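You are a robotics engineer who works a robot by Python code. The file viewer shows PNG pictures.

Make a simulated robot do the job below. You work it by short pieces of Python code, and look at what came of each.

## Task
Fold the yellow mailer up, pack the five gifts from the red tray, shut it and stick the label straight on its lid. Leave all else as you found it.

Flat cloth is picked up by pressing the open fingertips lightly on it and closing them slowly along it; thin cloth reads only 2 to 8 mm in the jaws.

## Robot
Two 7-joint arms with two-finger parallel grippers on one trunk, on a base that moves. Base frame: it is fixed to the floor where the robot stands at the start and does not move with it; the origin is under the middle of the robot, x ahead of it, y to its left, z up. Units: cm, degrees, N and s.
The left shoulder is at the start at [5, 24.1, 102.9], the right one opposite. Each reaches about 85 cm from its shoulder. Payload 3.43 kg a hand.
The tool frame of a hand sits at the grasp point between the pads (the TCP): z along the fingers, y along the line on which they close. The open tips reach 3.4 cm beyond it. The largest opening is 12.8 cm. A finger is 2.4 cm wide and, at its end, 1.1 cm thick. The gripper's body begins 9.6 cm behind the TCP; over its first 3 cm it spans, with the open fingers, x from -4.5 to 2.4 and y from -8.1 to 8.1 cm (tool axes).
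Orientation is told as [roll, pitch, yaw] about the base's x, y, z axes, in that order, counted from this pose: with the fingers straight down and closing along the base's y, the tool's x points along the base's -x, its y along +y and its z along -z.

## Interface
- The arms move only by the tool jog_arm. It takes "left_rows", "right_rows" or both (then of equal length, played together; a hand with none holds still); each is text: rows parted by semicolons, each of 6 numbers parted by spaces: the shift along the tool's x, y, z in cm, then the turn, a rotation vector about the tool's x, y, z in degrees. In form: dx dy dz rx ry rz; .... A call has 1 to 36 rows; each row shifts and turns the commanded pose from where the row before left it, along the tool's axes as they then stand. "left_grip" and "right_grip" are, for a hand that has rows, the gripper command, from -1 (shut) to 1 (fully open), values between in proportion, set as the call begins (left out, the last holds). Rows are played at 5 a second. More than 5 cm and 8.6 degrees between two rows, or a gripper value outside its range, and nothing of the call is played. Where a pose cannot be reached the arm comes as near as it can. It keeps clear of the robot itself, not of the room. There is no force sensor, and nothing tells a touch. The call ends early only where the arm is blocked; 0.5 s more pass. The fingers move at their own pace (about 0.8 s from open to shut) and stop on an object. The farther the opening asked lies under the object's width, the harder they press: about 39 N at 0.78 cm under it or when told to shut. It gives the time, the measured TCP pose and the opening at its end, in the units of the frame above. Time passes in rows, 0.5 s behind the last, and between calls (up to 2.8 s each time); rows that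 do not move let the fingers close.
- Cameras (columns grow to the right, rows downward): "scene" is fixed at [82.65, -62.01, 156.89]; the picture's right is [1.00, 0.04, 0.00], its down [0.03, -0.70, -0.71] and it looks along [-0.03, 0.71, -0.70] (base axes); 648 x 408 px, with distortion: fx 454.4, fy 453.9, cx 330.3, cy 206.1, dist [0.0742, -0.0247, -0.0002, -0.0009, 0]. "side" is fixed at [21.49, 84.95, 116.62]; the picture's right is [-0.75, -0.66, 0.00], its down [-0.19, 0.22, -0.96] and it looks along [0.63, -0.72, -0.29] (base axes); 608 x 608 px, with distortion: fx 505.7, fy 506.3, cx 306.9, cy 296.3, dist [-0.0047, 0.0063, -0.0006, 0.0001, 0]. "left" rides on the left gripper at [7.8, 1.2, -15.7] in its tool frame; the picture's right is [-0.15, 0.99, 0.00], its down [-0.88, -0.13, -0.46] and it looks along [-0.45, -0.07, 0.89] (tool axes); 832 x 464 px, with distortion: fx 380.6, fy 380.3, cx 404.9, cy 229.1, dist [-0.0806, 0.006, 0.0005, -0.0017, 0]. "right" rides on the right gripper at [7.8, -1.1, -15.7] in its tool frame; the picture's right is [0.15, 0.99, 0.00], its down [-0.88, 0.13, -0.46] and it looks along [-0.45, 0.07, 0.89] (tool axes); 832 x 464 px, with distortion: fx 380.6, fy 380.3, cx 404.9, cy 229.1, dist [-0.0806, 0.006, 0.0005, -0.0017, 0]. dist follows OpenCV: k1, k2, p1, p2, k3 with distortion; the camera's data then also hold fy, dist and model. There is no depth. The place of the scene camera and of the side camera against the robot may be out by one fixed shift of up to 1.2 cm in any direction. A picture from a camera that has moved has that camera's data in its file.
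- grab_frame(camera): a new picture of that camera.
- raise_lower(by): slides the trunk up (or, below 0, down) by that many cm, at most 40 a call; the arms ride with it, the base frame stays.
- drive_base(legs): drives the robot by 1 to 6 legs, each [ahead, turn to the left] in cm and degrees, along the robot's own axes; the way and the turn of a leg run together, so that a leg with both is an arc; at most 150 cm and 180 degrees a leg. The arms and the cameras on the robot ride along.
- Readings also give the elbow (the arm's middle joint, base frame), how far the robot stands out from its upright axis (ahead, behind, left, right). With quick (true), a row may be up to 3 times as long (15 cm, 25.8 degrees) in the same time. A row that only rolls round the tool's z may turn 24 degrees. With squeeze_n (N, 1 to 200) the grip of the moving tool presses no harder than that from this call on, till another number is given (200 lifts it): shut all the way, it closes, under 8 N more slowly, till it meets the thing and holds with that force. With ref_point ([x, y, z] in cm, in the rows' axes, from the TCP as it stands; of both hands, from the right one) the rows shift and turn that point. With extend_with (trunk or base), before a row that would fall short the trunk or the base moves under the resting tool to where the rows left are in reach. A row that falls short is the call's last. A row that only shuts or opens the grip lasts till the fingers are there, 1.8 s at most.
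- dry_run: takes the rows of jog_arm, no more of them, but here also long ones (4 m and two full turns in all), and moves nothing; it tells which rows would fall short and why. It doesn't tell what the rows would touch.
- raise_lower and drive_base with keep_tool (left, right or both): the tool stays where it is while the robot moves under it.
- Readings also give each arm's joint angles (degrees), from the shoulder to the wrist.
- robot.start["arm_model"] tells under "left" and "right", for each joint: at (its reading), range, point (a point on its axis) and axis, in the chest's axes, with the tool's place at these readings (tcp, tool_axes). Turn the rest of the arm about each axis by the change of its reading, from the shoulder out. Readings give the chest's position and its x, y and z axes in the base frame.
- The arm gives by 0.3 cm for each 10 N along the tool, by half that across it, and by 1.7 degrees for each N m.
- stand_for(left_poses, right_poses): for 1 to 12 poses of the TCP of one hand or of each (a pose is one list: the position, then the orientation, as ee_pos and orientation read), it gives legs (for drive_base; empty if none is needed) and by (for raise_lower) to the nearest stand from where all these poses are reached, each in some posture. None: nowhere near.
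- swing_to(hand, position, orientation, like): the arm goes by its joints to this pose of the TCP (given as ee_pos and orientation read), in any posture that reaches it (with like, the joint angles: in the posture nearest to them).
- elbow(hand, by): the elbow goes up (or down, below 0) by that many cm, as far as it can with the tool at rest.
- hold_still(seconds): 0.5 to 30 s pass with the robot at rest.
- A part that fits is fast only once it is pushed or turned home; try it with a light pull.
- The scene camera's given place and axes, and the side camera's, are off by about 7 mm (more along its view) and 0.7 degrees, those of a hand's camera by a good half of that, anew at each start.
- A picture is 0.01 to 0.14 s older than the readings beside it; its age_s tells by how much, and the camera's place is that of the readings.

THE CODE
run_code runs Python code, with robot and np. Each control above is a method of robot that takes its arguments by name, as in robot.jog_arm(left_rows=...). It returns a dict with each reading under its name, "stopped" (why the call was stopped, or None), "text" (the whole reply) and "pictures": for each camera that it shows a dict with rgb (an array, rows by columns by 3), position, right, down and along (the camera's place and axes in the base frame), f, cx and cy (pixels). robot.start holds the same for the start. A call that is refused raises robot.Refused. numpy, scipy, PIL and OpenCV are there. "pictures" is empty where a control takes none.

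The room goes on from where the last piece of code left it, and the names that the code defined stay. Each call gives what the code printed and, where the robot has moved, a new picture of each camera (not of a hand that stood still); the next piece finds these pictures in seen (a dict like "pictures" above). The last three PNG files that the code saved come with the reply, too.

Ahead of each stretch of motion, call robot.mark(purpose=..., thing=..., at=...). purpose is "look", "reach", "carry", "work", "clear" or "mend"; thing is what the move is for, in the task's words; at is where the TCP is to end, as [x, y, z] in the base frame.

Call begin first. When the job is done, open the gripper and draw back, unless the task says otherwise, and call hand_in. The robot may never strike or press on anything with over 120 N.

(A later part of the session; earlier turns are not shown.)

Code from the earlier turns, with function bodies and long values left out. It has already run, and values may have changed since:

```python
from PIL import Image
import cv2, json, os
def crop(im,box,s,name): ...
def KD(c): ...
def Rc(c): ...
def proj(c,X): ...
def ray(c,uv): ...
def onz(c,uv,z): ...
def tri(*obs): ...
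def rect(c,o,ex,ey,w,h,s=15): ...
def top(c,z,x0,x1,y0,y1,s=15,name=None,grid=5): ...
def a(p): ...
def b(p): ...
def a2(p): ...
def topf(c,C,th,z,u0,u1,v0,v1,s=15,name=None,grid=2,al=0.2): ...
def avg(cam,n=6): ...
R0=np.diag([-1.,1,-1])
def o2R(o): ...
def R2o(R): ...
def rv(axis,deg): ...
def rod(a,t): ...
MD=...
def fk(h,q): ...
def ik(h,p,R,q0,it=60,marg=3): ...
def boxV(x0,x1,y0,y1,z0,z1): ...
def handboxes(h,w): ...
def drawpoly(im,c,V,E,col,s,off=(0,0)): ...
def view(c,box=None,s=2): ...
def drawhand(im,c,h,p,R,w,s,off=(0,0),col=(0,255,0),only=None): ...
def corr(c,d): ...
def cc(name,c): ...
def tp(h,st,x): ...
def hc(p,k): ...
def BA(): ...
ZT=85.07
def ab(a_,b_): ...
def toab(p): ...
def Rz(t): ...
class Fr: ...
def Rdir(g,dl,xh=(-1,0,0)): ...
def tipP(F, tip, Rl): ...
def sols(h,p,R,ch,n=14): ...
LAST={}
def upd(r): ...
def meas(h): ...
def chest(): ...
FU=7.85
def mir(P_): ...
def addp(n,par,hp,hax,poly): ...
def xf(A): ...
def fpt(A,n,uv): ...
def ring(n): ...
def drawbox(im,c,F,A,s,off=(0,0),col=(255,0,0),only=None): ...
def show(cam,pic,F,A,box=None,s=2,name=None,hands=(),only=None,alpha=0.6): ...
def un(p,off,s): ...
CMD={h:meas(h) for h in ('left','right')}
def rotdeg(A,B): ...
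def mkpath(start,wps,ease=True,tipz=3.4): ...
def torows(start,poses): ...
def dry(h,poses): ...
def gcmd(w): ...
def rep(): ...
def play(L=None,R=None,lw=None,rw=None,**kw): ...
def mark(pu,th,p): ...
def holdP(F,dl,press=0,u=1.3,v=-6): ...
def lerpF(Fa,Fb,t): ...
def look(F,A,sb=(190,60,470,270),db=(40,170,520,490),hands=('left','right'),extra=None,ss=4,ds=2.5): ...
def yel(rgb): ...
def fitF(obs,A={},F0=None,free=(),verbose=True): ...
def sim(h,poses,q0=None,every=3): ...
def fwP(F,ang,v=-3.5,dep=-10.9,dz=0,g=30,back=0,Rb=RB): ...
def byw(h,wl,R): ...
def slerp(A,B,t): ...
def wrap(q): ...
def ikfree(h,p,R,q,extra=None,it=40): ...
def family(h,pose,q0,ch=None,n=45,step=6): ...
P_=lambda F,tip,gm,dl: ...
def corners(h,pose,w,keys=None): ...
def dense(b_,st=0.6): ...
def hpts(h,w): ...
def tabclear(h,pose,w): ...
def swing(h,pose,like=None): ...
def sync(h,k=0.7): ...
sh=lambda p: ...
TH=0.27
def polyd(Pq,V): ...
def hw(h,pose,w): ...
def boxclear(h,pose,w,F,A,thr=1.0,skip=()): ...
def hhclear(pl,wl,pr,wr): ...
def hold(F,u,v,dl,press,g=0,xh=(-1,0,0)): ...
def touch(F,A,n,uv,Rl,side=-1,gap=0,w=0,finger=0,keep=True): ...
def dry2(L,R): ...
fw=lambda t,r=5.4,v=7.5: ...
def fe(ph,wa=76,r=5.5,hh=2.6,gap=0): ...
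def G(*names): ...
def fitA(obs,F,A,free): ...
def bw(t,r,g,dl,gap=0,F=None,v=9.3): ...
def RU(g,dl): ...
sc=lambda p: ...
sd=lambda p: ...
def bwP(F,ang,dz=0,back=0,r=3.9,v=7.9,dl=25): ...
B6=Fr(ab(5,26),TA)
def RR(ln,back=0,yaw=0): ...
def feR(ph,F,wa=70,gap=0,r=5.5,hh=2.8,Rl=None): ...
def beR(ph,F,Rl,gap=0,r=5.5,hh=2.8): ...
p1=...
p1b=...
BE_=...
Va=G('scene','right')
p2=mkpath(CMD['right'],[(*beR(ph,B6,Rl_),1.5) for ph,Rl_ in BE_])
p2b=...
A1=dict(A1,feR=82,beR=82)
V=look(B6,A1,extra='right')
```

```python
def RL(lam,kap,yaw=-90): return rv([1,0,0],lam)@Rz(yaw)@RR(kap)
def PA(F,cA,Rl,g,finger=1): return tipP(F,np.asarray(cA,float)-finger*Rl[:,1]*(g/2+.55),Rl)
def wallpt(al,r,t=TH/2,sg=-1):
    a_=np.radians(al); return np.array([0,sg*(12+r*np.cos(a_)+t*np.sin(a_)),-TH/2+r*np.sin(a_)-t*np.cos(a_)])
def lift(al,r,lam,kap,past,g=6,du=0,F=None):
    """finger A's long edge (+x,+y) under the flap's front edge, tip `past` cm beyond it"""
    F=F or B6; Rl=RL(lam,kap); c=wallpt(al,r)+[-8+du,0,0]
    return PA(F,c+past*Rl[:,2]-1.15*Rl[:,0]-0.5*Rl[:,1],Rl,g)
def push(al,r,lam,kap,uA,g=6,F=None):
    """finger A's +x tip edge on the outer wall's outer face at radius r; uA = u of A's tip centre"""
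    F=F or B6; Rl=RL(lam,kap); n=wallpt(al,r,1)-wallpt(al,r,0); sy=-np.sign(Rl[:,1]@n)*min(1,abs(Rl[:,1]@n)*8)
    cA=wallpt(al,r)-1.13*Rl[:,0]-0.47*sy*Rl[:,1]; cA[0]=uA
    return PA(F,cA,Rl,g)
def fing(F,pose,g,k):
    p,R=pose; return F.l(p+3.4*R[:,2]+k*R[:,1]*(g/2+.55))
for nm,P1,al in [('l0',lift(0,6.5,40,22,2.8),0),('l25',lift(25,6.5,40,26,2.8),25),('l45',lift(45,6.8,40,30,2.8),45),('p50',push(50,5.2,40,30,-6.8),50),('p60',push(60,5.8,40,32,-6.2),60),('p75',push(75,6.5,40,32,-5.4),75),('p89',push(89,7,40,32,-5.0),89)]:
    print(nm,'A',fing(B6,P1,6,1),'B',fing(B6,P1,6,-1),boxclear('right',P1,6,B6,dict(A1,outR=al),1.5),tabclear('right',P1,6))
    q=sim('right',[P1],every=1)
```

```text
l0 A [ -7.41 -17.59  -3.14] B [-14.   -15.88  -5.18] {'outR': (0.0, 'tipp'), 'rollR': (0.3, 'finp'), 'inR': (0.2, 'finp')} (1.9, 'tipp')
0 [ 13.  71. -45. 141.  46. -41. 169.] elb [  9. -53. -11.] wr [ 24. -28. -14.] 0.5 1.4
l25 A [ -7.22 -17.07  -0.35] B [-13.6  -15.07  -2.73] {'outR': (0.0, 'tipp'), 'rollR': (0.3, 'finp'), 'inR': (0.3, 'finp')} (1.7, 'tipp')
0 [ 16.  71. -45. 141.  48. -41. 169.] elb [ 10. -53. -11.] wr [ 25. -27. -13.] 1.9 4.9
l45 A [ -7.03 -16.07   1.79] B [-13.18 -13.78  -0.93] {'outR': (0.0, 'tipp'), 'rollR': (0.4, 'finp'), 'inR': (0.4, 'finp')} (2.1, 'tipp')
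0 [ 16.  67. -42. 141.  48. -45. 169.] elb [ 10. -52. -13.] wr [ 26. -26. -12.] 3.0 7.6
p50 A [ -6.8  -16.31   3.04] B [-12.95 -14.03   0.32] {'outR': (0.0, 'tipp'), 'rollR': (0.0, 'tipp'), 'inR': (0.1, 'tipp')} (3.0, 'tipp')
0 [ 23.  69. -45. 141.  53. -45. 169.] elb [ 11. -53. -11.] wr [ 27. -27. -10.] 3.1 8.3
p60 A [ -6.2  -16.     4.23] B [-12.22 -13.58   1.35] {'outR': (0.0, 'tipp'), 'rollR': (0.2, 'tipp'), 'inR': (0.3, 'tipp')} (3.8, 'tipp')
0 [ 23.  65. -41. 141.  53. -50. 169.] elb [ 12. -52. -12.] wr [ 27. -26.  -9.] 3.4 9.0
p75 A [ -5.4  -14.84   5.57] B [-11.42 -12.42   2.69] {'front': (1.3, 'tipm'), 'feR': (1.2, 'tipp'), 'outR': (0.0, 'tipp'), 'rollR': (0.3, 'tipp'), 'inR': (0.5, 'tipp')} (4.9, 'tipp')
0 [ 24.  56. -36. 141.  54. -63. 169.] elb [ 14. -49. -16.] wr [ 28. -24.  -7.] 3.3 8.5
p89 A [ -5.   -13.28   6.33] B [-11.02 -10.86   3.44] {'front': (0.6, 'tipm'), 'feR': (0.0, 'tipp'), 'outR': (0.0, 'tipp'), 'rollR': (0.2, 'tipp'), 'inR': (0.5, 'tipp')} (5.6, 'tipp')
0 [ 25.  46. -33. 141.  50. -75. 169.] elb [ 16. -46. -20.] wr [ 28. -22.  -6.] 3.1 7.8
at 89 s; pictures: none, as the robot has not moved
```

```python
import inspect
def inpt(al,be,L,t=TH/2,sg=-1):
    """point on the inner wall, L past the second roll crease, t out from the mid plane on the pushed face; also direction and outward normal"""
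    d=lambda x:np.array([0,sg*np.cos(np.radians(x)),np.sin(np.radians(x))]); n=lambda x:np.array([0,sg*np.sin(np.radians(x)),-np.cos(np.radians(x))])
    p=np.array([0,sg*12,-TH/2])+7.35*d(al)+0.65*d(al+be/2)+L*d(al+be)+t*n(al+be)
    return p,d(al+be),n(al+be)
def roll(al,be,Lc,Rl,uA,g=6,F=None,press=0,sg=-1,finger=1):
    """A's tip centre over lever Lc, its lowest corner on the inner wall"""
    F=F or B6; p,d,n=inpt(al,be,Lc,sg=sg); hgt=1.12*abs(Rl[:,0]@n)+0.47*abs(Rl[:,1]@n)+0.08*(abs(Rl[:,0]@n)+abs(Rl[:,1]@n)+abs(Rl[:,2]@n)-1)
    cA=p+n*(hgt-press); cA[0]=uA
    cont=Lc-1.12*np.sign(Rl[:,0]@n)*(Rl[:,0]@d)-0.47*np.sign(Rl[:,1]@n)*(Rl[:,1]@d)
    return PA(F,cA,Rl,g,finger),cont
KP=[lift(0,6.5,40,22,2.8),lift(45,6.8,40,30,2.8),push(75,6.5,40,32,-5.4),push(89,7,40,32,-5.0),roll(90,50,2.4,RL(25,32),-2.6)[0],roll(90,100,2.8,RL(0,32),-2.6)[0],roll(90,100,2.8,RL(0,32,-45),-4)[0],roll(90,110,2.8,RL(0,32,0),-4)[0],tipP(B6,[-3,-11.7,2],RR(0))]
def chH(dth,dz=0,fw=0,lf=0):
    c=chest(); x,y,h_=LAST['robot x, y, heading']; o=np.array([x,y,0]); p=o+Rz(dth)@(c.c-o)+Rz(h_+dth)@np.array([fw,lf,0])
    return Fr(p[:2],c.th+dth,c.c[2]+dz)
def best(h,pose,ch,q0):
    fam=family(h,pose,q0,ch,n=30,step=8)
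    if not fam: return None
    return fam
q0=np.array([40,70,-60,125,60,-45,150.])
for dth,dz in [(-10,0),(-15,0),(-15,3),(-20,0)]:
    ch=chH(dth,dz); print('--',dth,dz,'left',ik('left',ch.l(CMD['left'][0]),ch.R.T@CMD['left'][1],LAST['left_joint angles'])[0].round())
    q=np.array(LAST['right_joint angles'])
    for p,R in mkpath(CMD['right'],[(*KP[0],3)]): q,e,er=ik('right',ch.l(p),ch.R.T@R,q)
    for p,R in KP:
        q,e,er=ik('right',ch.l(p),ch.R.T@R,q); print(q.round(),round(e,1),round(er,1),'elb',fk('right',q)[2][3].round())
```

```text
-- -10 0 left [ 51.  43. -40.  59. 122. -89. -76.]
[ 43.  61. -72. 136.  48. -44. 169.] 0.0 0.0 elb [ 17. -50. -12.]
[ 27.  51. -50. 141.  41. -60. 169.] 0.9 1.9 elb [ 15. -47. -18.]
[ 30.  42. -45. 141.  43. -72. 169.] 1.0 2.2 elb [ 18. -44. -20.]
[ 30.  35. -44. 141.  40. -78. 169.] 0.7 1.5 elb [ 19. -41. -22.]
[  45.   15.  -49.  134.   35. -107.  169.] 0.0 0.0 elb [ 27. -31. -21.]
[  62.    9.  -68.  122.   39. -112.  169.] 1.4 6.2 elb [ 33. -27. -14.]
[ 63.  30. -63. 129.  58. -89. 128.] 0.0 0.0 elb [ 30. -38. -12.]
[ 66.  32. -61. 105.  89. -81.  62.] 0.0 0.0 elb [ 30. -39. -10.]
[  80.   12.  -77.   90.   80. -101.   72.] 0.0 0.0 elb [ 35. -28.  -5.]
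-- -15 0 left [ 44.  52. -36.  66. 125. -86. -76.]
[ 55.  56. -83. 132.  51. -42. 169.] 0.0 0.0 elb [ 21. -49. -11.]
[ 30.  45. -54. 140.  40. -64. 168.] 0.0 0.0 elb [ 18. -45. -19.]
[ 33.  37. -50. 140.  40. -73. 169.] 0.0 0.0 elb [ 20. -42. -21.]
[ 34.  32. -50. 139.  39. -77. 169.] 0.0 0.0 elb [ 21. -39. -22.]
[  49.   13.  -54.  130.   37. -103.  169.] 0.0 0.0 elb [ 29. -29. -19.]
[  65.    3.  -71.  117.   39. -112.  169.] 0.9 3.7 elb [ 33. -24. -13.]
[ 65.  24. -66. 124.  59. -87. 125.] 0.0 0.0 elb [ 32. -35. -11.]
[ 69.  26. -64. 100.  90. -82.  59.] 0.0 0.0 elb [ 32. -36. -10.]
[ 82.   5. -79.  85.  81. -99.  69.] 0.0 0.0 elb [ 36. -25.  -4.]
-- -15 3 left [ 42.  50. -37.  62. 125. -86. -80.]
[ 53.  55. -86. 129.  47. -39. 169.] 0.0 0.0 elb [ 21. -48. -12.]
[ 29.  47. -59. 137.  35. -57. 168.] 0.0 0.0 elb [ 17. -45. -19.]
[ 31.  40. -54. 138.  36. -66. 169.] 0.0 0.0 elb [ 19. -43. -21.]
[ 32.  35. -54. 137.  35. -71. 169.] 0.0 0.0 elb [ 20. -41. -22.]
[ 46.  16. -57. 130.  34. -97. 169.] 0.0 0.0 elb [ 28. -31. -20.]
[  60.    3.  -73.  117.   32. -112.  169.] 0.4 1.9 elb [ 32. -24. -15.]
[ 62.  26. -69. 124.  55. -84. 124.] 0.0 0.0 elb [ 31. -36. -13.]
[ 67.  27. -67.  99.  89. -77.  57.] 0.0 0.0 elb [ 32. -36. -10.]
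[ 80.   5. -83.  84.  80. -95.  68.] 0.0 0.0 elb [ 36. -25.  -5.]
-- -20 0 left [ 35.  61. -32.  71. 131. -83. -77.]
[ 65.  49. -93. 128.  55. -39. 169.] 0.0 0.0 elb [ 25. -46.  -9.]
[ 39.  42. -62. 136.  42. -61. 168.] 0.0 0.0 elb [ 21. -43. -18.]
[ 41.  35. -57. 136.  43. -70. 169.] 0.0 0.0 elb [ 23. -40. -19.]
[ 40.  29. -56. 135.  41. -74. 169.] 0.0 0.0 elb [ 24. -38. -20.]
[ 54.  11. -58. 126.  40. -98. 169.] 0.0 0.0 elb [ 30. -28. -17.]
[  66.   -3.  -73.  113.   38. -112.  169.] 0.3 1.1 elb [ 33. -21. -12.]
[ 67.  19. -68. 120.  59. -86. 122.] 0.0 0.0 elb [ 33. -33. -11.]
[ 70.  19. -66.  94.  90. -82.  55.] 0.0 0.0 elb [ 33. -32.  -9.]
[ 83.  -2. -81.  79.  82. -98.  65.] 0.0 0.0 elb [ 36. -21.  -3.]
at 89 s; pictures: none, as the robot has not moved
```

```python
FL=np.diag([-1.,-1,1])
def flip(P): return (P[0],P[1]@FL)
KP2=[flip(P) for P in KP]
for dth,dz in [(-12,0),(-15,0),(-18,0)]:
    ch=chH(dth,dz); print('--',dth,dz,'left',ik('left',ch.l(CMD['left'][0]),ch.R.T@CMD['left'][1],LAST['left_joint angles'])[0].round())
    q=np.array(LAST['right_joint angles'])
    for p,R in mkpath(CMD['right'],[(*KP2[0],3)]): q,e,er=ik('right',ch.l(p),ch.R.T@R,q)
    for p,R in KP2:
        q,e,er=ik('right',ch.l(p),ch.R.T@R,q); print(q.round(),round(e,1),round(er,1),'elb',fk('right',q)[2][3].round())
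for P,(al,be) in zip(KP2,[(0,0),(45,0),(75,0),(89,0),(90,50),(90,100),(90,100),(90,110),(90,160)]):
    print(boxclear('right',P,6,B6,dict(A1,back=86,front=86,feR=90,beR=90,outR=al,rollR=be/2,inR=be/2),3,skip=('floor','outR','rollR','inR','feR')),tabclear('right',P,6))
```

```text
-- -12 0 left [ 48.  47. -39.  62. 123. -88. -76.]
[  80.   58. -112.  134.   40.  -32.    9.] 0.0 0.0 elb [ 23. -49.  -4.]
[  74.   56. -101.  141.   31.  -44.   19.] 0.4 0.8 elb [ 23. -49.  -6.]
[ 78.  52. -96. 141.  37. -50.  20.] 0.5 1.1 elb [ 25. -47.  -5.]
[ 78.  48. -94. 141.  37. -54.  23.] 0.2 0.4 elb [ 27. -46.  -5.]
[ 91.  29. -91. 133.  54. -72.  20.] 0.0 0.0 elb [ 33. -38.   1.]
[ 98.   7. -96. 119.  64. -91.  17.] 0.0 0.0 elb [ 36. -26.   4.]
[ 99.  32. -99. 127.  69. -60. -39.] 0.0 0.0 elb [ 32. -39.   4.]
[  94.   34.  -96.  103.  110.  -58. -124.] 0.0 0.0 elb [ 32. -40.   2.]
[ 104.    8. -106.   88.  104.  -77. -110.] 0.0 0.0 elb [ 35. -27.   7.]
-- -15 0 left [ 44.  52. -36.  66. 125. -86. -76.]
[  81.   54. -112.  132.   43.  -31.    7.] 0.0 0.0 elb [ 24. -48.  -4.]
[  76.   52. -103.  140.   31.  -45.   20.] 0.0 0.0 elb [ 25. -47.  -5.]
[ 81.  48. -99. 140.  36. -49.  22.] 0.0 0.0 elb [ 27. -46.  -4.]
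[ 82.  44. -98. 139.  37. -52.  24.] 0.0 0.0 elb [ 28. -44.  -4.]
[ 96.  26. -95. 130.  56. -68.  21.] 0.0 0.0 elb [ 34. -36.   3.]
[103.   3. -99. 116.  67. -85.  17.] 0.0 0.0 elb [ 35. -24.   7.]
[ 104.   28. -103.  125.   72.  -55.  -40.] 0.0 0.0 elb [ 33. -37.   6.]
[  96.   30.  -98.  100.  113.  -57. -126.] 0.0 0.0 elb [ 33. -38.   3.]
[ 105.    3. -108.   85.  108.  -75. -113.] 0.0 0.0 elb [ 35. -24.   8.]
-- -18 0 left [ 39.  57. -34.  69. 128. -84. -76.]
[  81.   50. -111.  129.   47.  -31.    4.] 0.0 0.0 elb [ 26. -47.  -4.]
[  77.   48. -102.  137.   33.  -44.   18.] 0.0 0.0 elb [ 27. -46.  -5.]
[ 81.  44. -98. 138.  38. -48.  20.] 0.0 0.0 elb [ 28. -44.  -4.]
[ 82.  40. -97. 137.  39. -50.  22.] 0.0 0.0 elb [ 30. -43.  -4.]
[ 96.  23. -94. 128.  56. -66.  19.] 0.0 0.0 elb [ 34. -34.   3.]
[103.   1. -99. 114.  67. -84.  15.] 0.0 0.0 elb [ 35. -23.   7.]
[ 103.   24. -103.  122.   73.  -54.  -42.] 0.0 0.0 elb [ 33. -35.   6.]
[  95.   25.  -97.   96.  113.  -58. -128.] 0.0 0.0 elb [ 34. -36.   2.]
[ 105.   -0. -108.   81.  108.  -75. -115.] 0.0 0.0 elb [ 35. -22.   7.]
{} (1.9, 'tipm')
{} (2.1, 'tipm')
{'front': (2.6, 'tipp')} (4.9, 'tipm')
{'front': (2.1, 'tipp')} (5.6, 'tipm')
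{'front': (0.0, 'tipp')} (7.2, 'tipp')
{'front': (0.0, 'tipp')} (5.5, 'tipp')
{'front': (0.4, 'tipp')} (4.8, 'tipp')
{} (3.3, 'tipp')
{'lid': (1.3, 'cam'), 'tuck': (1.4, 'cam'), 'wingR': (1.3, 'cam')} (2.2, 'tipp')
at 89 s; pictures: none, as the robot has not moved
```

```python
mark('reach',"yellow mailer's right side flap",KP2[0][0])
r=upd(robot.drive_base(legs=[[0,-18]],keep_tool='both')); print(r['stopped'], r['robot x, y, heading'],r['chest position']); rep()
V=look(B6,A1,extra='right')
```

```text
None [15.78, 6.14, 3.3] [15.62, 6.0, 113.96]
left meas [64.43 39.56 90.66] dev [0.12 0.02 0.16] rot [-0.05 -0.12 -0.09] w 0.27 q [ 40.  57. -34.  68. 128. -85. -76.] elb [30.5, 56.08, 101.06]
right meas [63.8   6.19 93.04] dev [-0.02 -0.22 -0.08] rot [ 0.28  0.08 -0.34] w 0.0 q [ 92.  37. -96.  99. 106. -54.  41.] elb [48.72, -33.37, 115.18]
t 92.7 chest z 113.96
at 93 s; pictures: scene, side, c1.png, c2.png, c3.png
```

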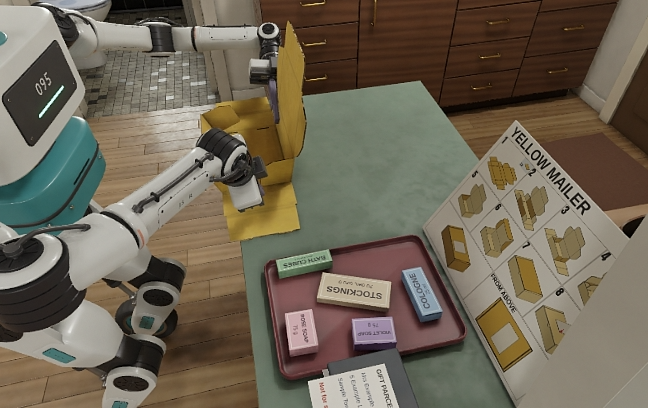

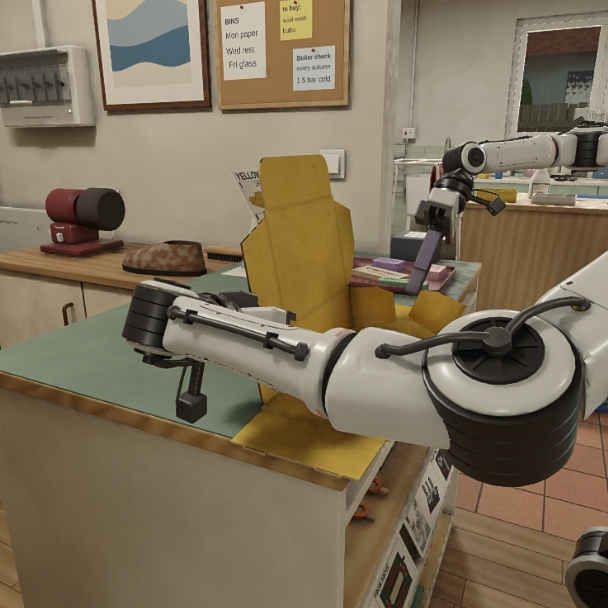

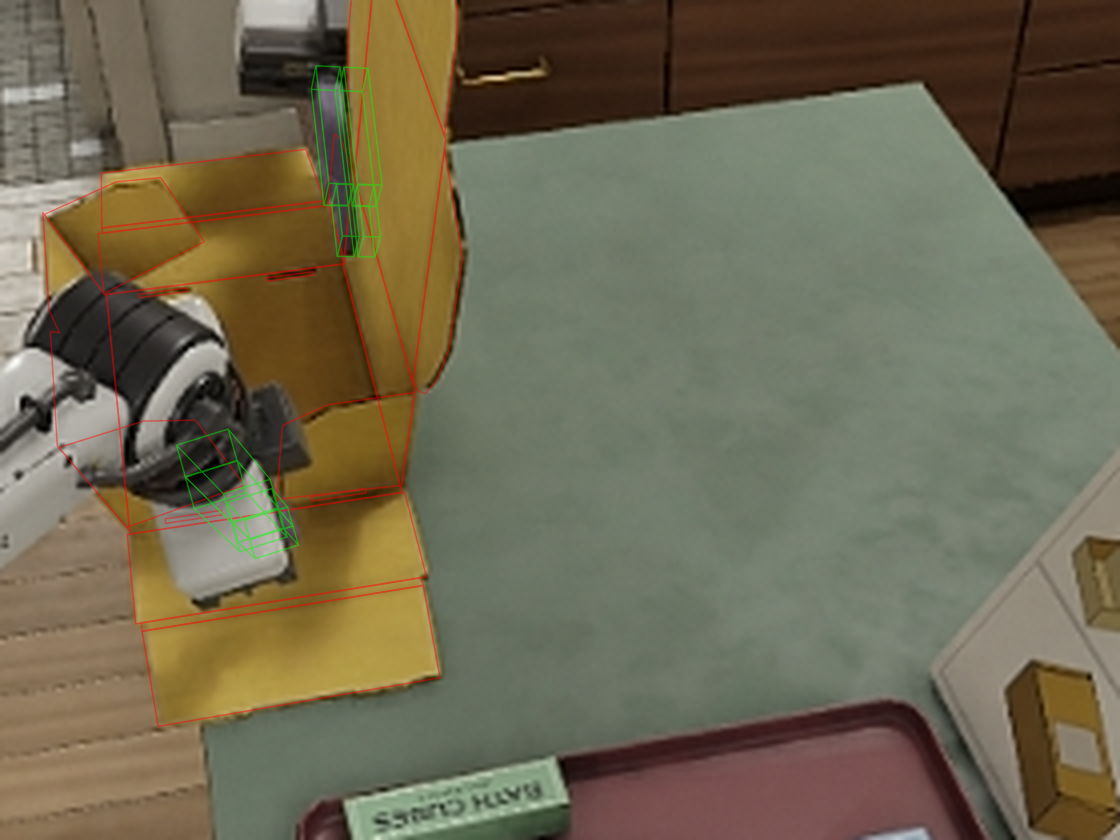

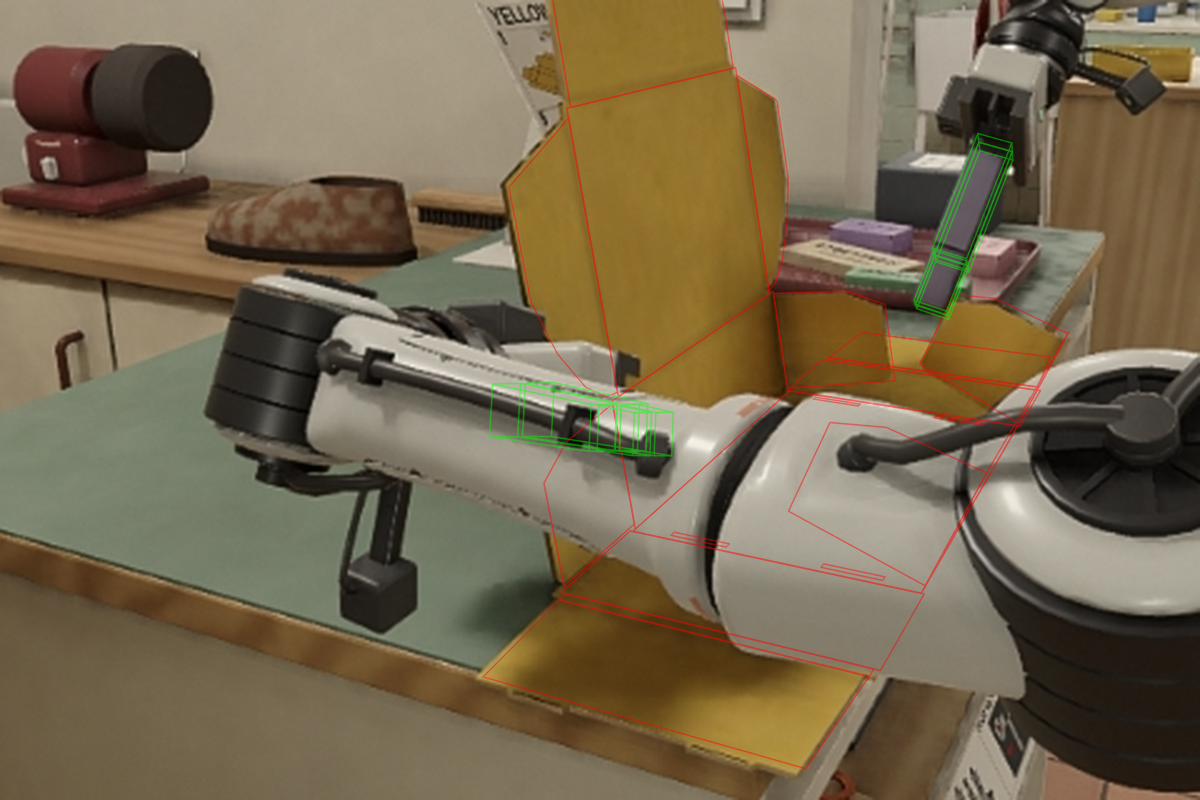

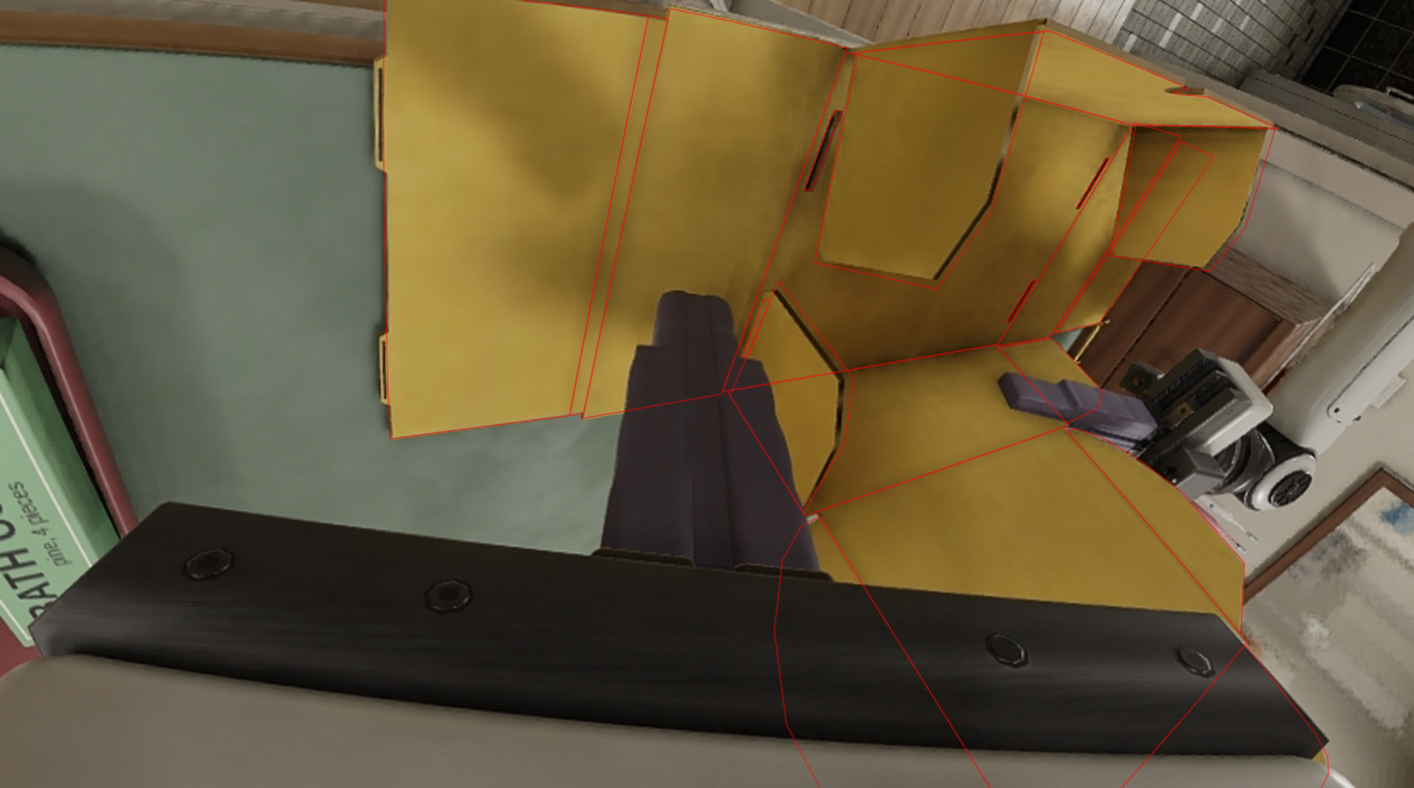

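```python
def chk(h,path,w,F,A,thr=1.2,every=1,skip=()):
    for i,P in enumerate(path):
        if i%every and i!=len(path)-1: continue
        ww=w[i] if hasattr(w,'__len__') else w; AA=A[i] if isinstance(A,list) else A
        b_=boxclear(h,P,ww,F,AA,thr,skip); t_=tabclear(h,P,ww)
        if b_ or t_[0]<thr: print(i,F.l(P[0]+3.4*P[1][:,2]).round(1),b_,t_)
pre=flip(lift(0,6.5,40,22,-1.5,du=-1.3)); und=flip(lift(0,6.5,40,22,2.8,du=-0.5))
mid=(B6.w([-8,-20,5.5]),None); Rm=slerp(CMD['right'][1],pre[1],0.6); mid=(mid[0]-3.4*Rm[:,2],Rm)
path=mkpath(CMD['right'],[(*mid,3,8),(*pre,2.5,8),(*und,1.5)])
print(len(path)); chk('right',path,6,B6,A1,1.5); dry('right',path); q=sim('right',path)
```

```text
15
9 [-12.  -19.5   0.8] {'inR': (1.1, 'tipm')} (3.5, 'tipm')
11 [-13.1 -18.7  -1.8] {'outR': (1.3, 'tipm')} (4.3, 'tipm')
12 [-12.3 -17.9  -2.7] {'outR': (0.7, 'tipm'), 'rollR': (1.3, 'tipm'), 'inR': (1.4, 'tipm')} (3.5, 'tipm')
13 [-11.6 -17.1  -3.7] {'outR': (0.5, 'tipm'), 'rollR': (1.0, 'tipm'), 'inR': (1.1, 'finm')} (2.8, 'tipm')
14 [-11.2 -16.7  -4.2] {'outR': (0.4, 'tipm'), 'rollR': (0.7, 'finm'), 'inR': (0.7, 'finm')} (2.4, 'tipm')
every row is in reach
0 [ 93.  38. -96. 101. 105. -54.  39.] elb [ 31. -42.   1.] wr [ 46. -16.  -1.] 0.0 0.0
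3 [ 93.  45. -97. 115.  95. -50.  27.] elb [ 28. -45.   1.] wr [ 40. -17.  -1.] 0.0 0.0
6 [ 93.  52. -98. 127.  86. -45.  13.] elb [ 25. -47.   1.] wr [ 35. -19.  -2.] 0.0 0.0
9 [  86.   58. -105.  135.   65.  -37.    0.] elb [ 23. -49.  -2.] wr [ 30. -21.  -8.] 0.0 0.0
12 [  79.   55. -107.  133.   51.  -33.   -2.] elb [ 24. -48.  -4.] wr [ 30. -20. -12.] 0.0 0.0
14 [  77.   51. -106.  130.   49.  -33.   -0.] elb [ 25. -47.  -5.] wr [ 30. -19. -14.] 0.0 0.0
at 93 s; pictures: scene, side
```

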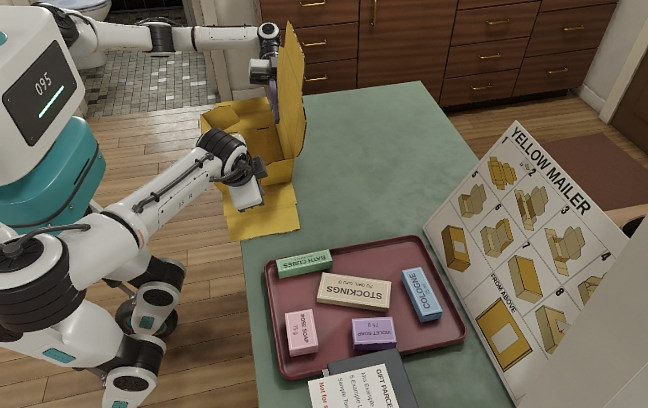

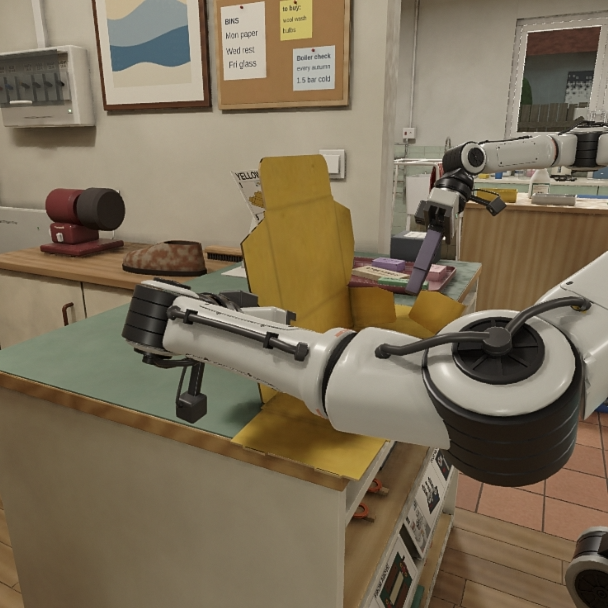

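```python
def zoneclear(h,pose,w,z=((4,37,58.5,84,6),(10,27,86,102,9))):
    X,nm=hw(h,pose,w); T=toab(X); best=99
    for a0,a1,b0,b1,zt in z:
        d=np.stack([np.maximum(np.maximum(a0-T[:,0],T[:,0]-a1),0),np.maximum(np.maximum(b0-T[:,1],T[:,1]-b1),0),np.maximum(X[:,2]-ZT-zt,0)],1); best=min(best,np.linalg.norm(d,axis=1).min())
    return round(float(best),1)
print([zoneclear('right',P,6) for P in path])
mark('reach',"yellow mailer's right side flap",und[0])
r=play(R=path,rw=6)
V=look(B6,A1,extra='right')
```

```text
[6.4, 6.5, 6.8, 7.1, 7.6, 8.1, 8.8, 9.5, 10.4, 11.2, 11.9, 11.6, 11.0, 10.5, 10.3]
["right joints allow a turn about the tool's z of: [230.0, -250.0]"]
left meas [64.44 39.54 90.66] dev [0.13 0.   0.16] rot [ 0.04  0.11 -0.06] w 0.27 q [ 40.  57. -34.  68. 128. -85. -76.] elb [30.86, 56.47, 101.09]
right meas [51.75  5.13 83.75] dev [-0.08 -0.04  0.2 ] rot [ 0.23  0.3  -0.31] w 6.03 q [  76.   52. -105.  131.   49.  -34.   -0.] elb [43.09, -39.59, 108.2]
t 96.0 chest z 113.55
at 96 s; pictures: scene, right, side, c1.png, c2.png, c3.png
```

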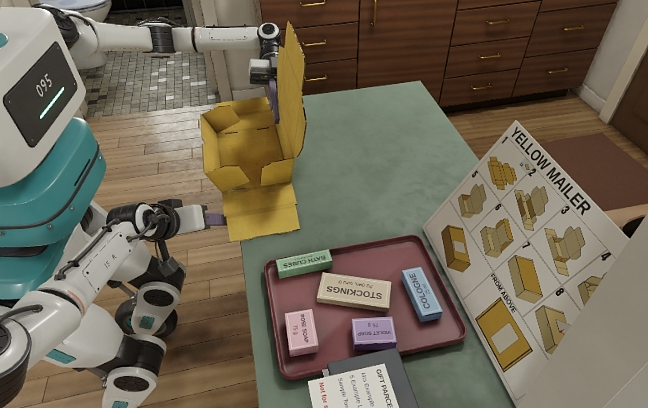

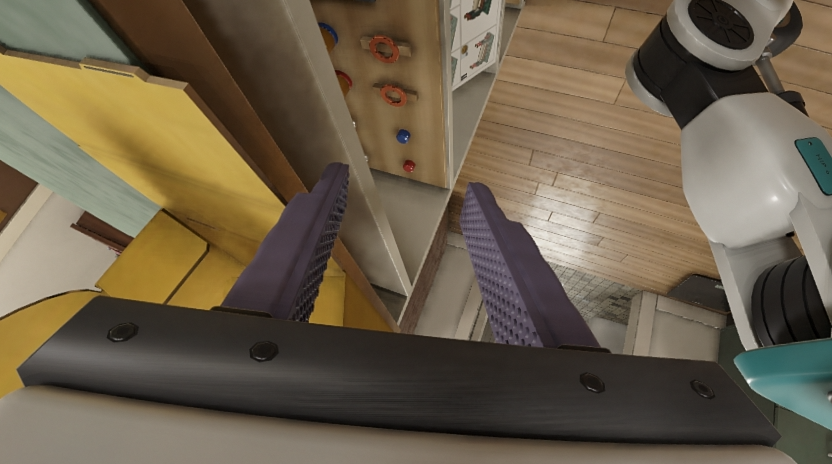

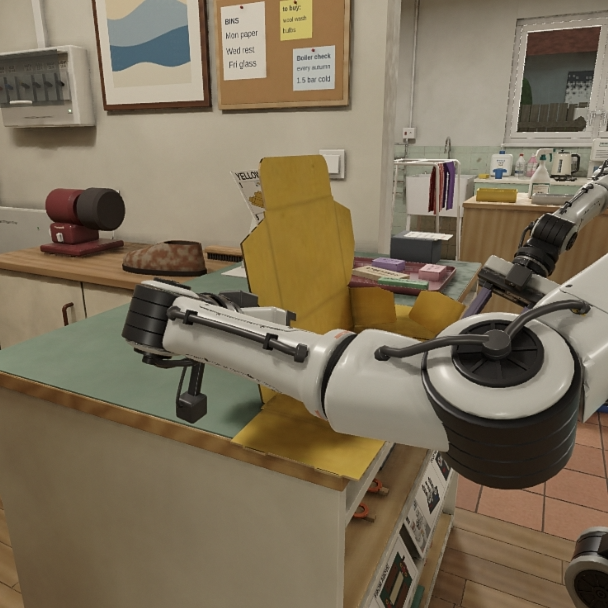

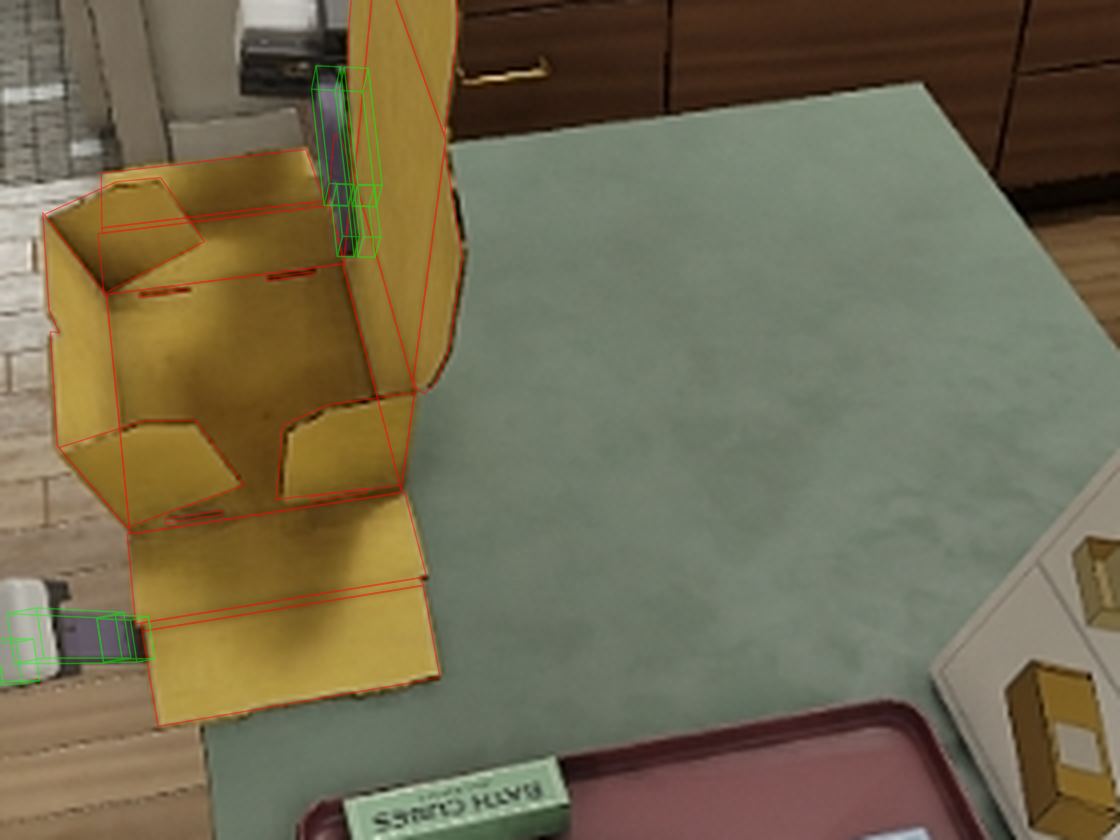

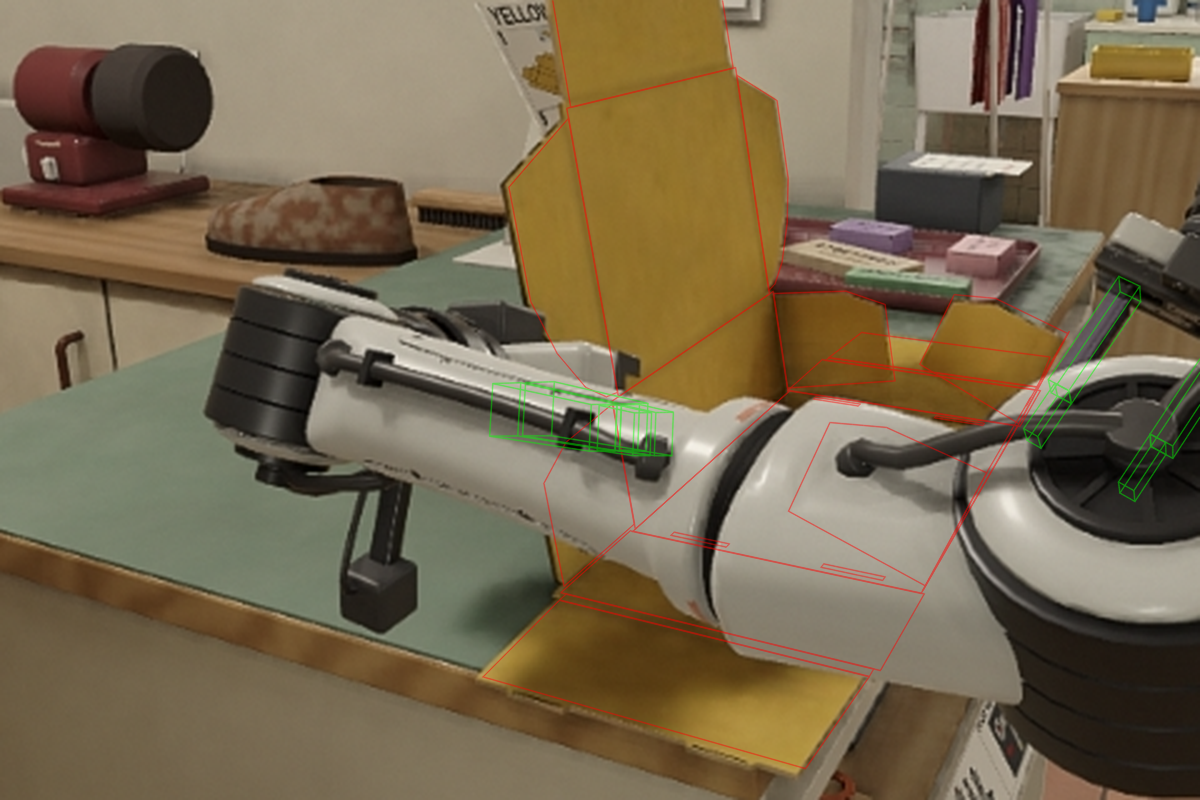

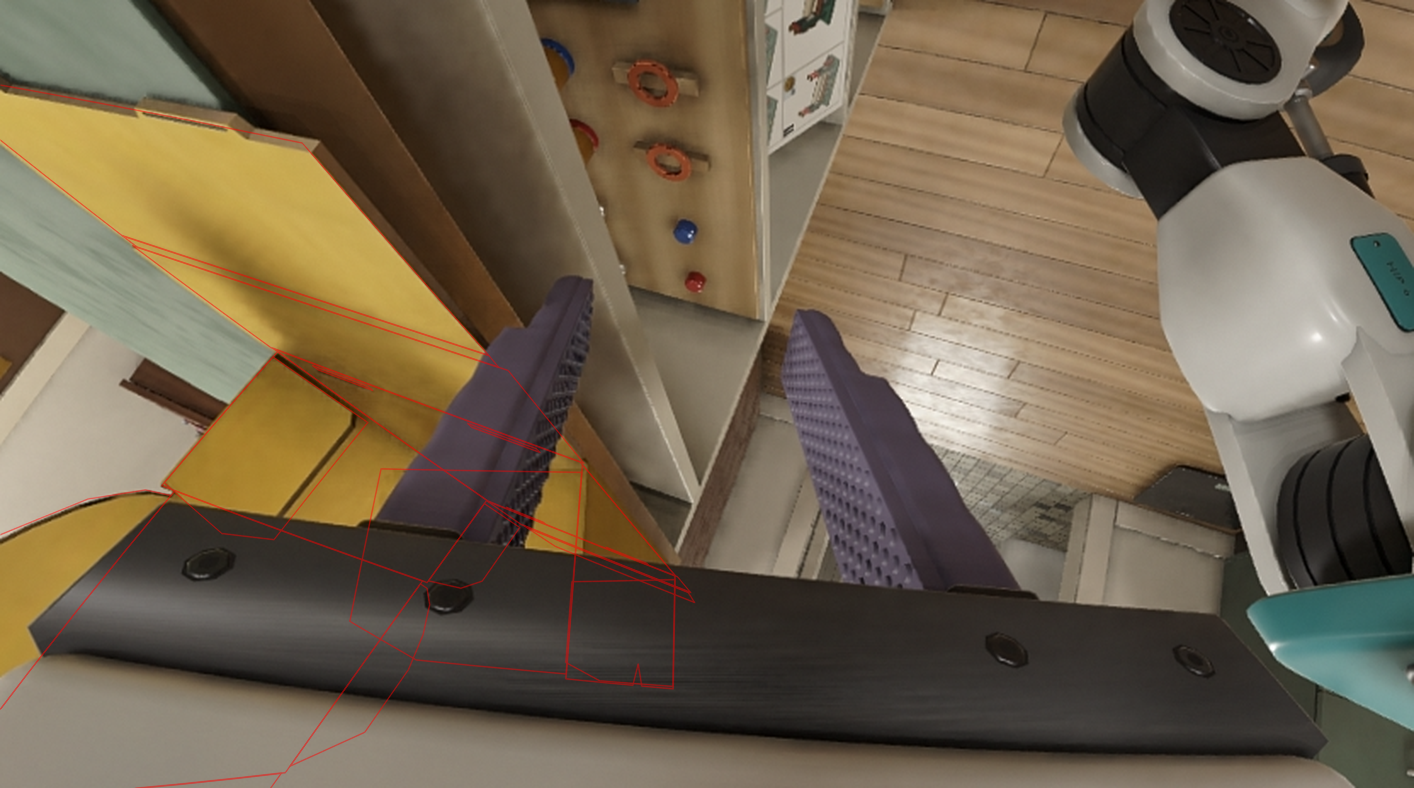

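```python
c=cc('right',V['right']); box=(230,130,590,330); im=view(c,box,4); im0=im.copy()
drawhand(im,c,'right',*meas('right'),LAST['right_width'],4,box[:2],only=('tip','fin'))
Image.fromarray(cv2.addWeighted(im,.5,im0,.5,0)).save('c1.png')
```

```text
at 96 s; pictures: c1.png
```

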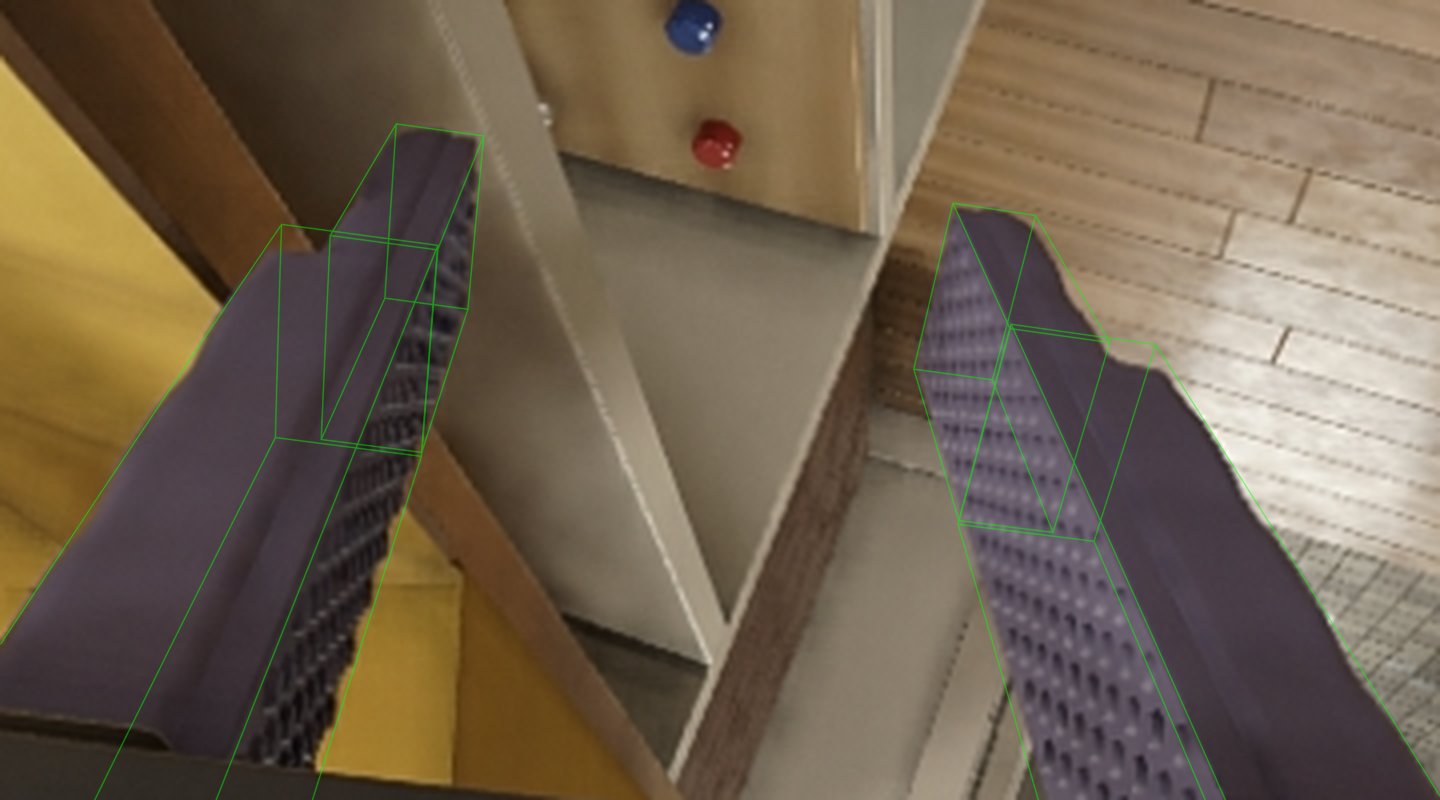

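```python
W=[flip(lift(0,6.5,40,22,3.0))]+[flip(lift(al,r_,40,k,3.0)) for al,r_,k in ((12,6.6,24),(24,6.7,26),(36,6.9,28),(46,7.1,30))]
W+=[flip(push(al,r_,40,k,uA)) for al,r_,k,uA in ((56,5.3,31,-6.4),(66,5.9,32,-5.7),(78,6.5,32,-4.9),(85,6.8,32,-4.1),(89,6.9,32,-2.7))]
ALs=[0,12,24,36,46,56,66,78,85,89]
for P,al in zip(W,ALs): print(al,fing(B6,P,6,-1).round(2),fing(B6,P,6,1).round(2),boxclear('right',P,6,B6,dict(A1,outR=al),1.0),tabclear('right',P,6))
pathR=mkpath(CMD['right'],[(*P,0.9) for P in W[:-1]]+[(*W[-1],0.6)])
n=len(pathR); print(n)
angs=np.interp(np.arange(n),[0,n-8,n-2,n],[80,80,86,86]); pathL=[bwP(B6,x,0.08) for x in angs]
print(np.linalg.norm(pathL[0][0]-CMD['left'][0]),rotdeg(pathL[0][1],CMD['left'][1]))
dry2(pathL,pathR); q=sim('right',pathR,every=4); q=sim('left',pathL,every=8); print(tabclear('left',pathL[-1],0.3))
```

```text
0 [ -7.34 -17.47  -3.28] [-13.92 -15.76  -5.32] {'outR': (0.0, 'tipm'), 'rollR': (0.1, 'finm'), 'inR': (0.1, 'finm')} (1.8, 'tipm')
12 [ -7.24 -17.47  -1.89] [-13.72 -15.62  -4.1 ] {'outR': (0.0, 'tipm'), 'rollR': (0.2, 'finm'), 'inR': (0.2, 'finm')} (1.7, 'tipm')
24 [ -7.13 -17.18  -0.51] [-13.52 -15.18  -2.89] {'outR': (0.0, 'tipm'), 'rollR': (0.2, 'finm'), 'inR': (0.3, 'finm')} (1.6, 'tipm')
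36 [ -7.03 -16.69   0.86] [-13.3  -14.55  -1.69] {'outR': (0.0, 'tipm'), 'rollR': (0.2, 'finm'), 'inR': (0.3, 'finm')} (1.6, 'tipm')
46 [ -6.93 -16.08   1.96] [-13.08 -13.8   -0.76] {'outR': (0.0, 'tipm'), 'rollR': (0.3, 'finm'), 'inR': (0.3, 'finm')} (2.2, 'tipm')
56 [ -6.4  -16.01   3.54] [-12.49 -13.66   0.74] {'outR': (0.0, 'tipm'), 'rollR': (0.1, 'tipm'), 'inR': (0.2, 'tipm')} (3.3, 'tipm')
66 [ -5.7  -15.55   4.66] [-11.72 -13.13   1.78] {'outR': (0.0, 'tipm'), 'rollR': (0.3, 'tipm'), 'inR': (0.5, 'tipm')} (4.1, 'tipm')
78 [ -4.9  -14.51   5.66] [-10.92 -12.09   2.78] {'front': (0.8, 'tipp'), 'feR': (0.8, 'tipm'), 'outR': (0.0, 'tipm'), 'rollR': (0.3, 'tipm'), 'inR': (0.6, 'tipm')} (4.9, 'tipm')
85 [ -4.1  -13.75   6.09] [-10.12 -11.33   3.21] {'front': (0.0, 'tipp'), 'feR': (0.0, 'tipm'), 'outR': (0.0, 'tipm'), 'rollR': (0.2, 'tipm'), 'inR': (0.6, 'tipm')} (5.3, 'tipm')
89 [ -2.7  -13.28   6.23] [ -8.72 -10.86   3.34] {'front': (0.0, 'tipp'), 'feR': (0.0, 'tipp'), 'outR': (0.0, 'tipm'), 'rollR': (0.2, 'tipm'), 'inR': (0.6, 'tipm')} (4.4, 'tipp')
17
0.0 3.2784407249317047e-15
every row is in reach
0 [  76.   51. -105.  130.   50.  -34.   -1.] elb [ 25. -47.  -6.] wr [ 31. -18. -13.] 0.0 0.0
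4 [  75.   51. -100.  135.   42.  -40.    8.] elb [ 25. -47.  -6.] wr [ 29. -17. -11.] 0.0 0.0
8 [ 75.  48. -96. 138.  38. -47.  15.] elb [ 26. -46.  -6.] wr [ 28. -16.  -8.] 0.0 0.0
12 [ 78.  43. -93. 136.  41. -50.  16.] elb [ 28. -44.  -5.] wr [ 29. -14.  -6.] 0.0 0.0
16 [ 80.  40. -93. 132.  44. -50.  15.] elb [ 30. -42.  -5.] wr [ 30. -12.  -6.] 0.0 0.0
0 [ 39.  57. -33.  69. 128. -84. -76.] elb [ 18.  50. -13.] wr [ 47.  52. -13.] 0.0 0.0
8 [ 39.  57. -33.  69. 128. -84. -76.] elb [ 18.  50. -13.] wr [ 47.  52. -13.] 0.0 0.0
16 [ 35.  60. -31.  74. 129. -80. -80.] elb [ 16.  50. -13.] wr [ 46.  52. -13.] 0.0 0.0
(2.9, 'tipp')
at 96 s; pictures: scene, side
```

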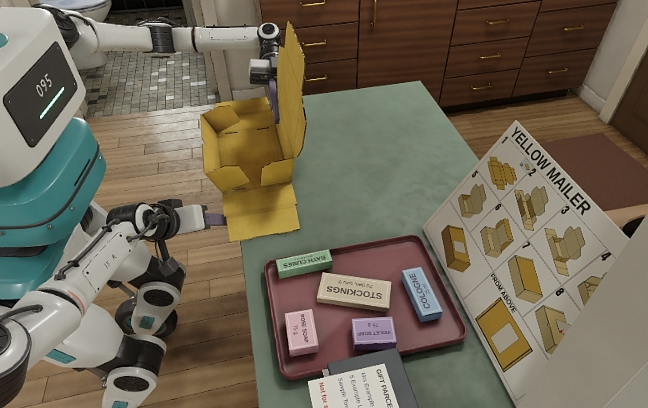

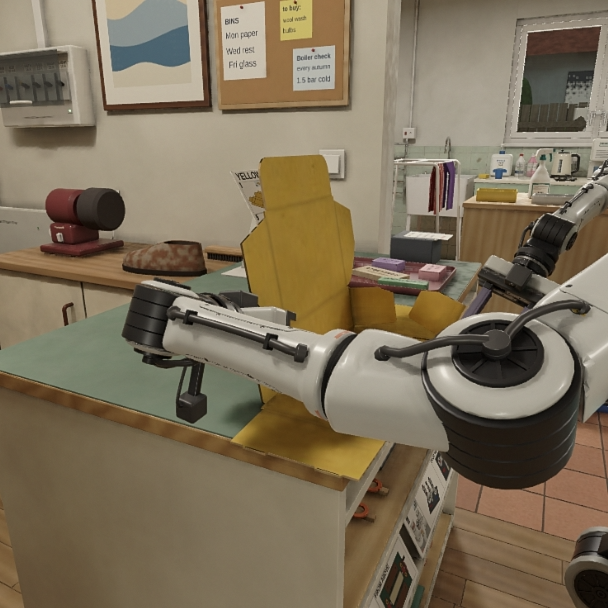

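```python
p1=mkpath(CMD['right'],[(*P,0.9) for P in W[:7]])
mark('work',"yellow mailer's right side wall",W[-1][0])
r=play(R=p1,rw=6)
A2=dict(A1,outR=66)
V=look(B6,A2,extra='right')
```

```text
["right joints allow a turn about the tool's z of: [220.0, -260.0]"]
left meas [64.48 39.61 90.59] dev [0.17 0.07 0.09] rot [-0.71  0.11  0.64] w 0.25 q [ 39.  57. -33.  68. 129. -84. -76.] elb [30.43, 56.36, 100.77]
right meas [53.01  7.81 90.65] dev [-0.03 -0.37 -0.08] rot [ 0.06  0.17 -0.57] w 6.0 q [ 76.  47. -95. 138.  38. -49.  16.] elb [45.01, -37.79, 108.1]
t 98.5 chest z 113.78
at 99 s; pictures: scene, right, side, c1.png, c2.png, c3.png
```

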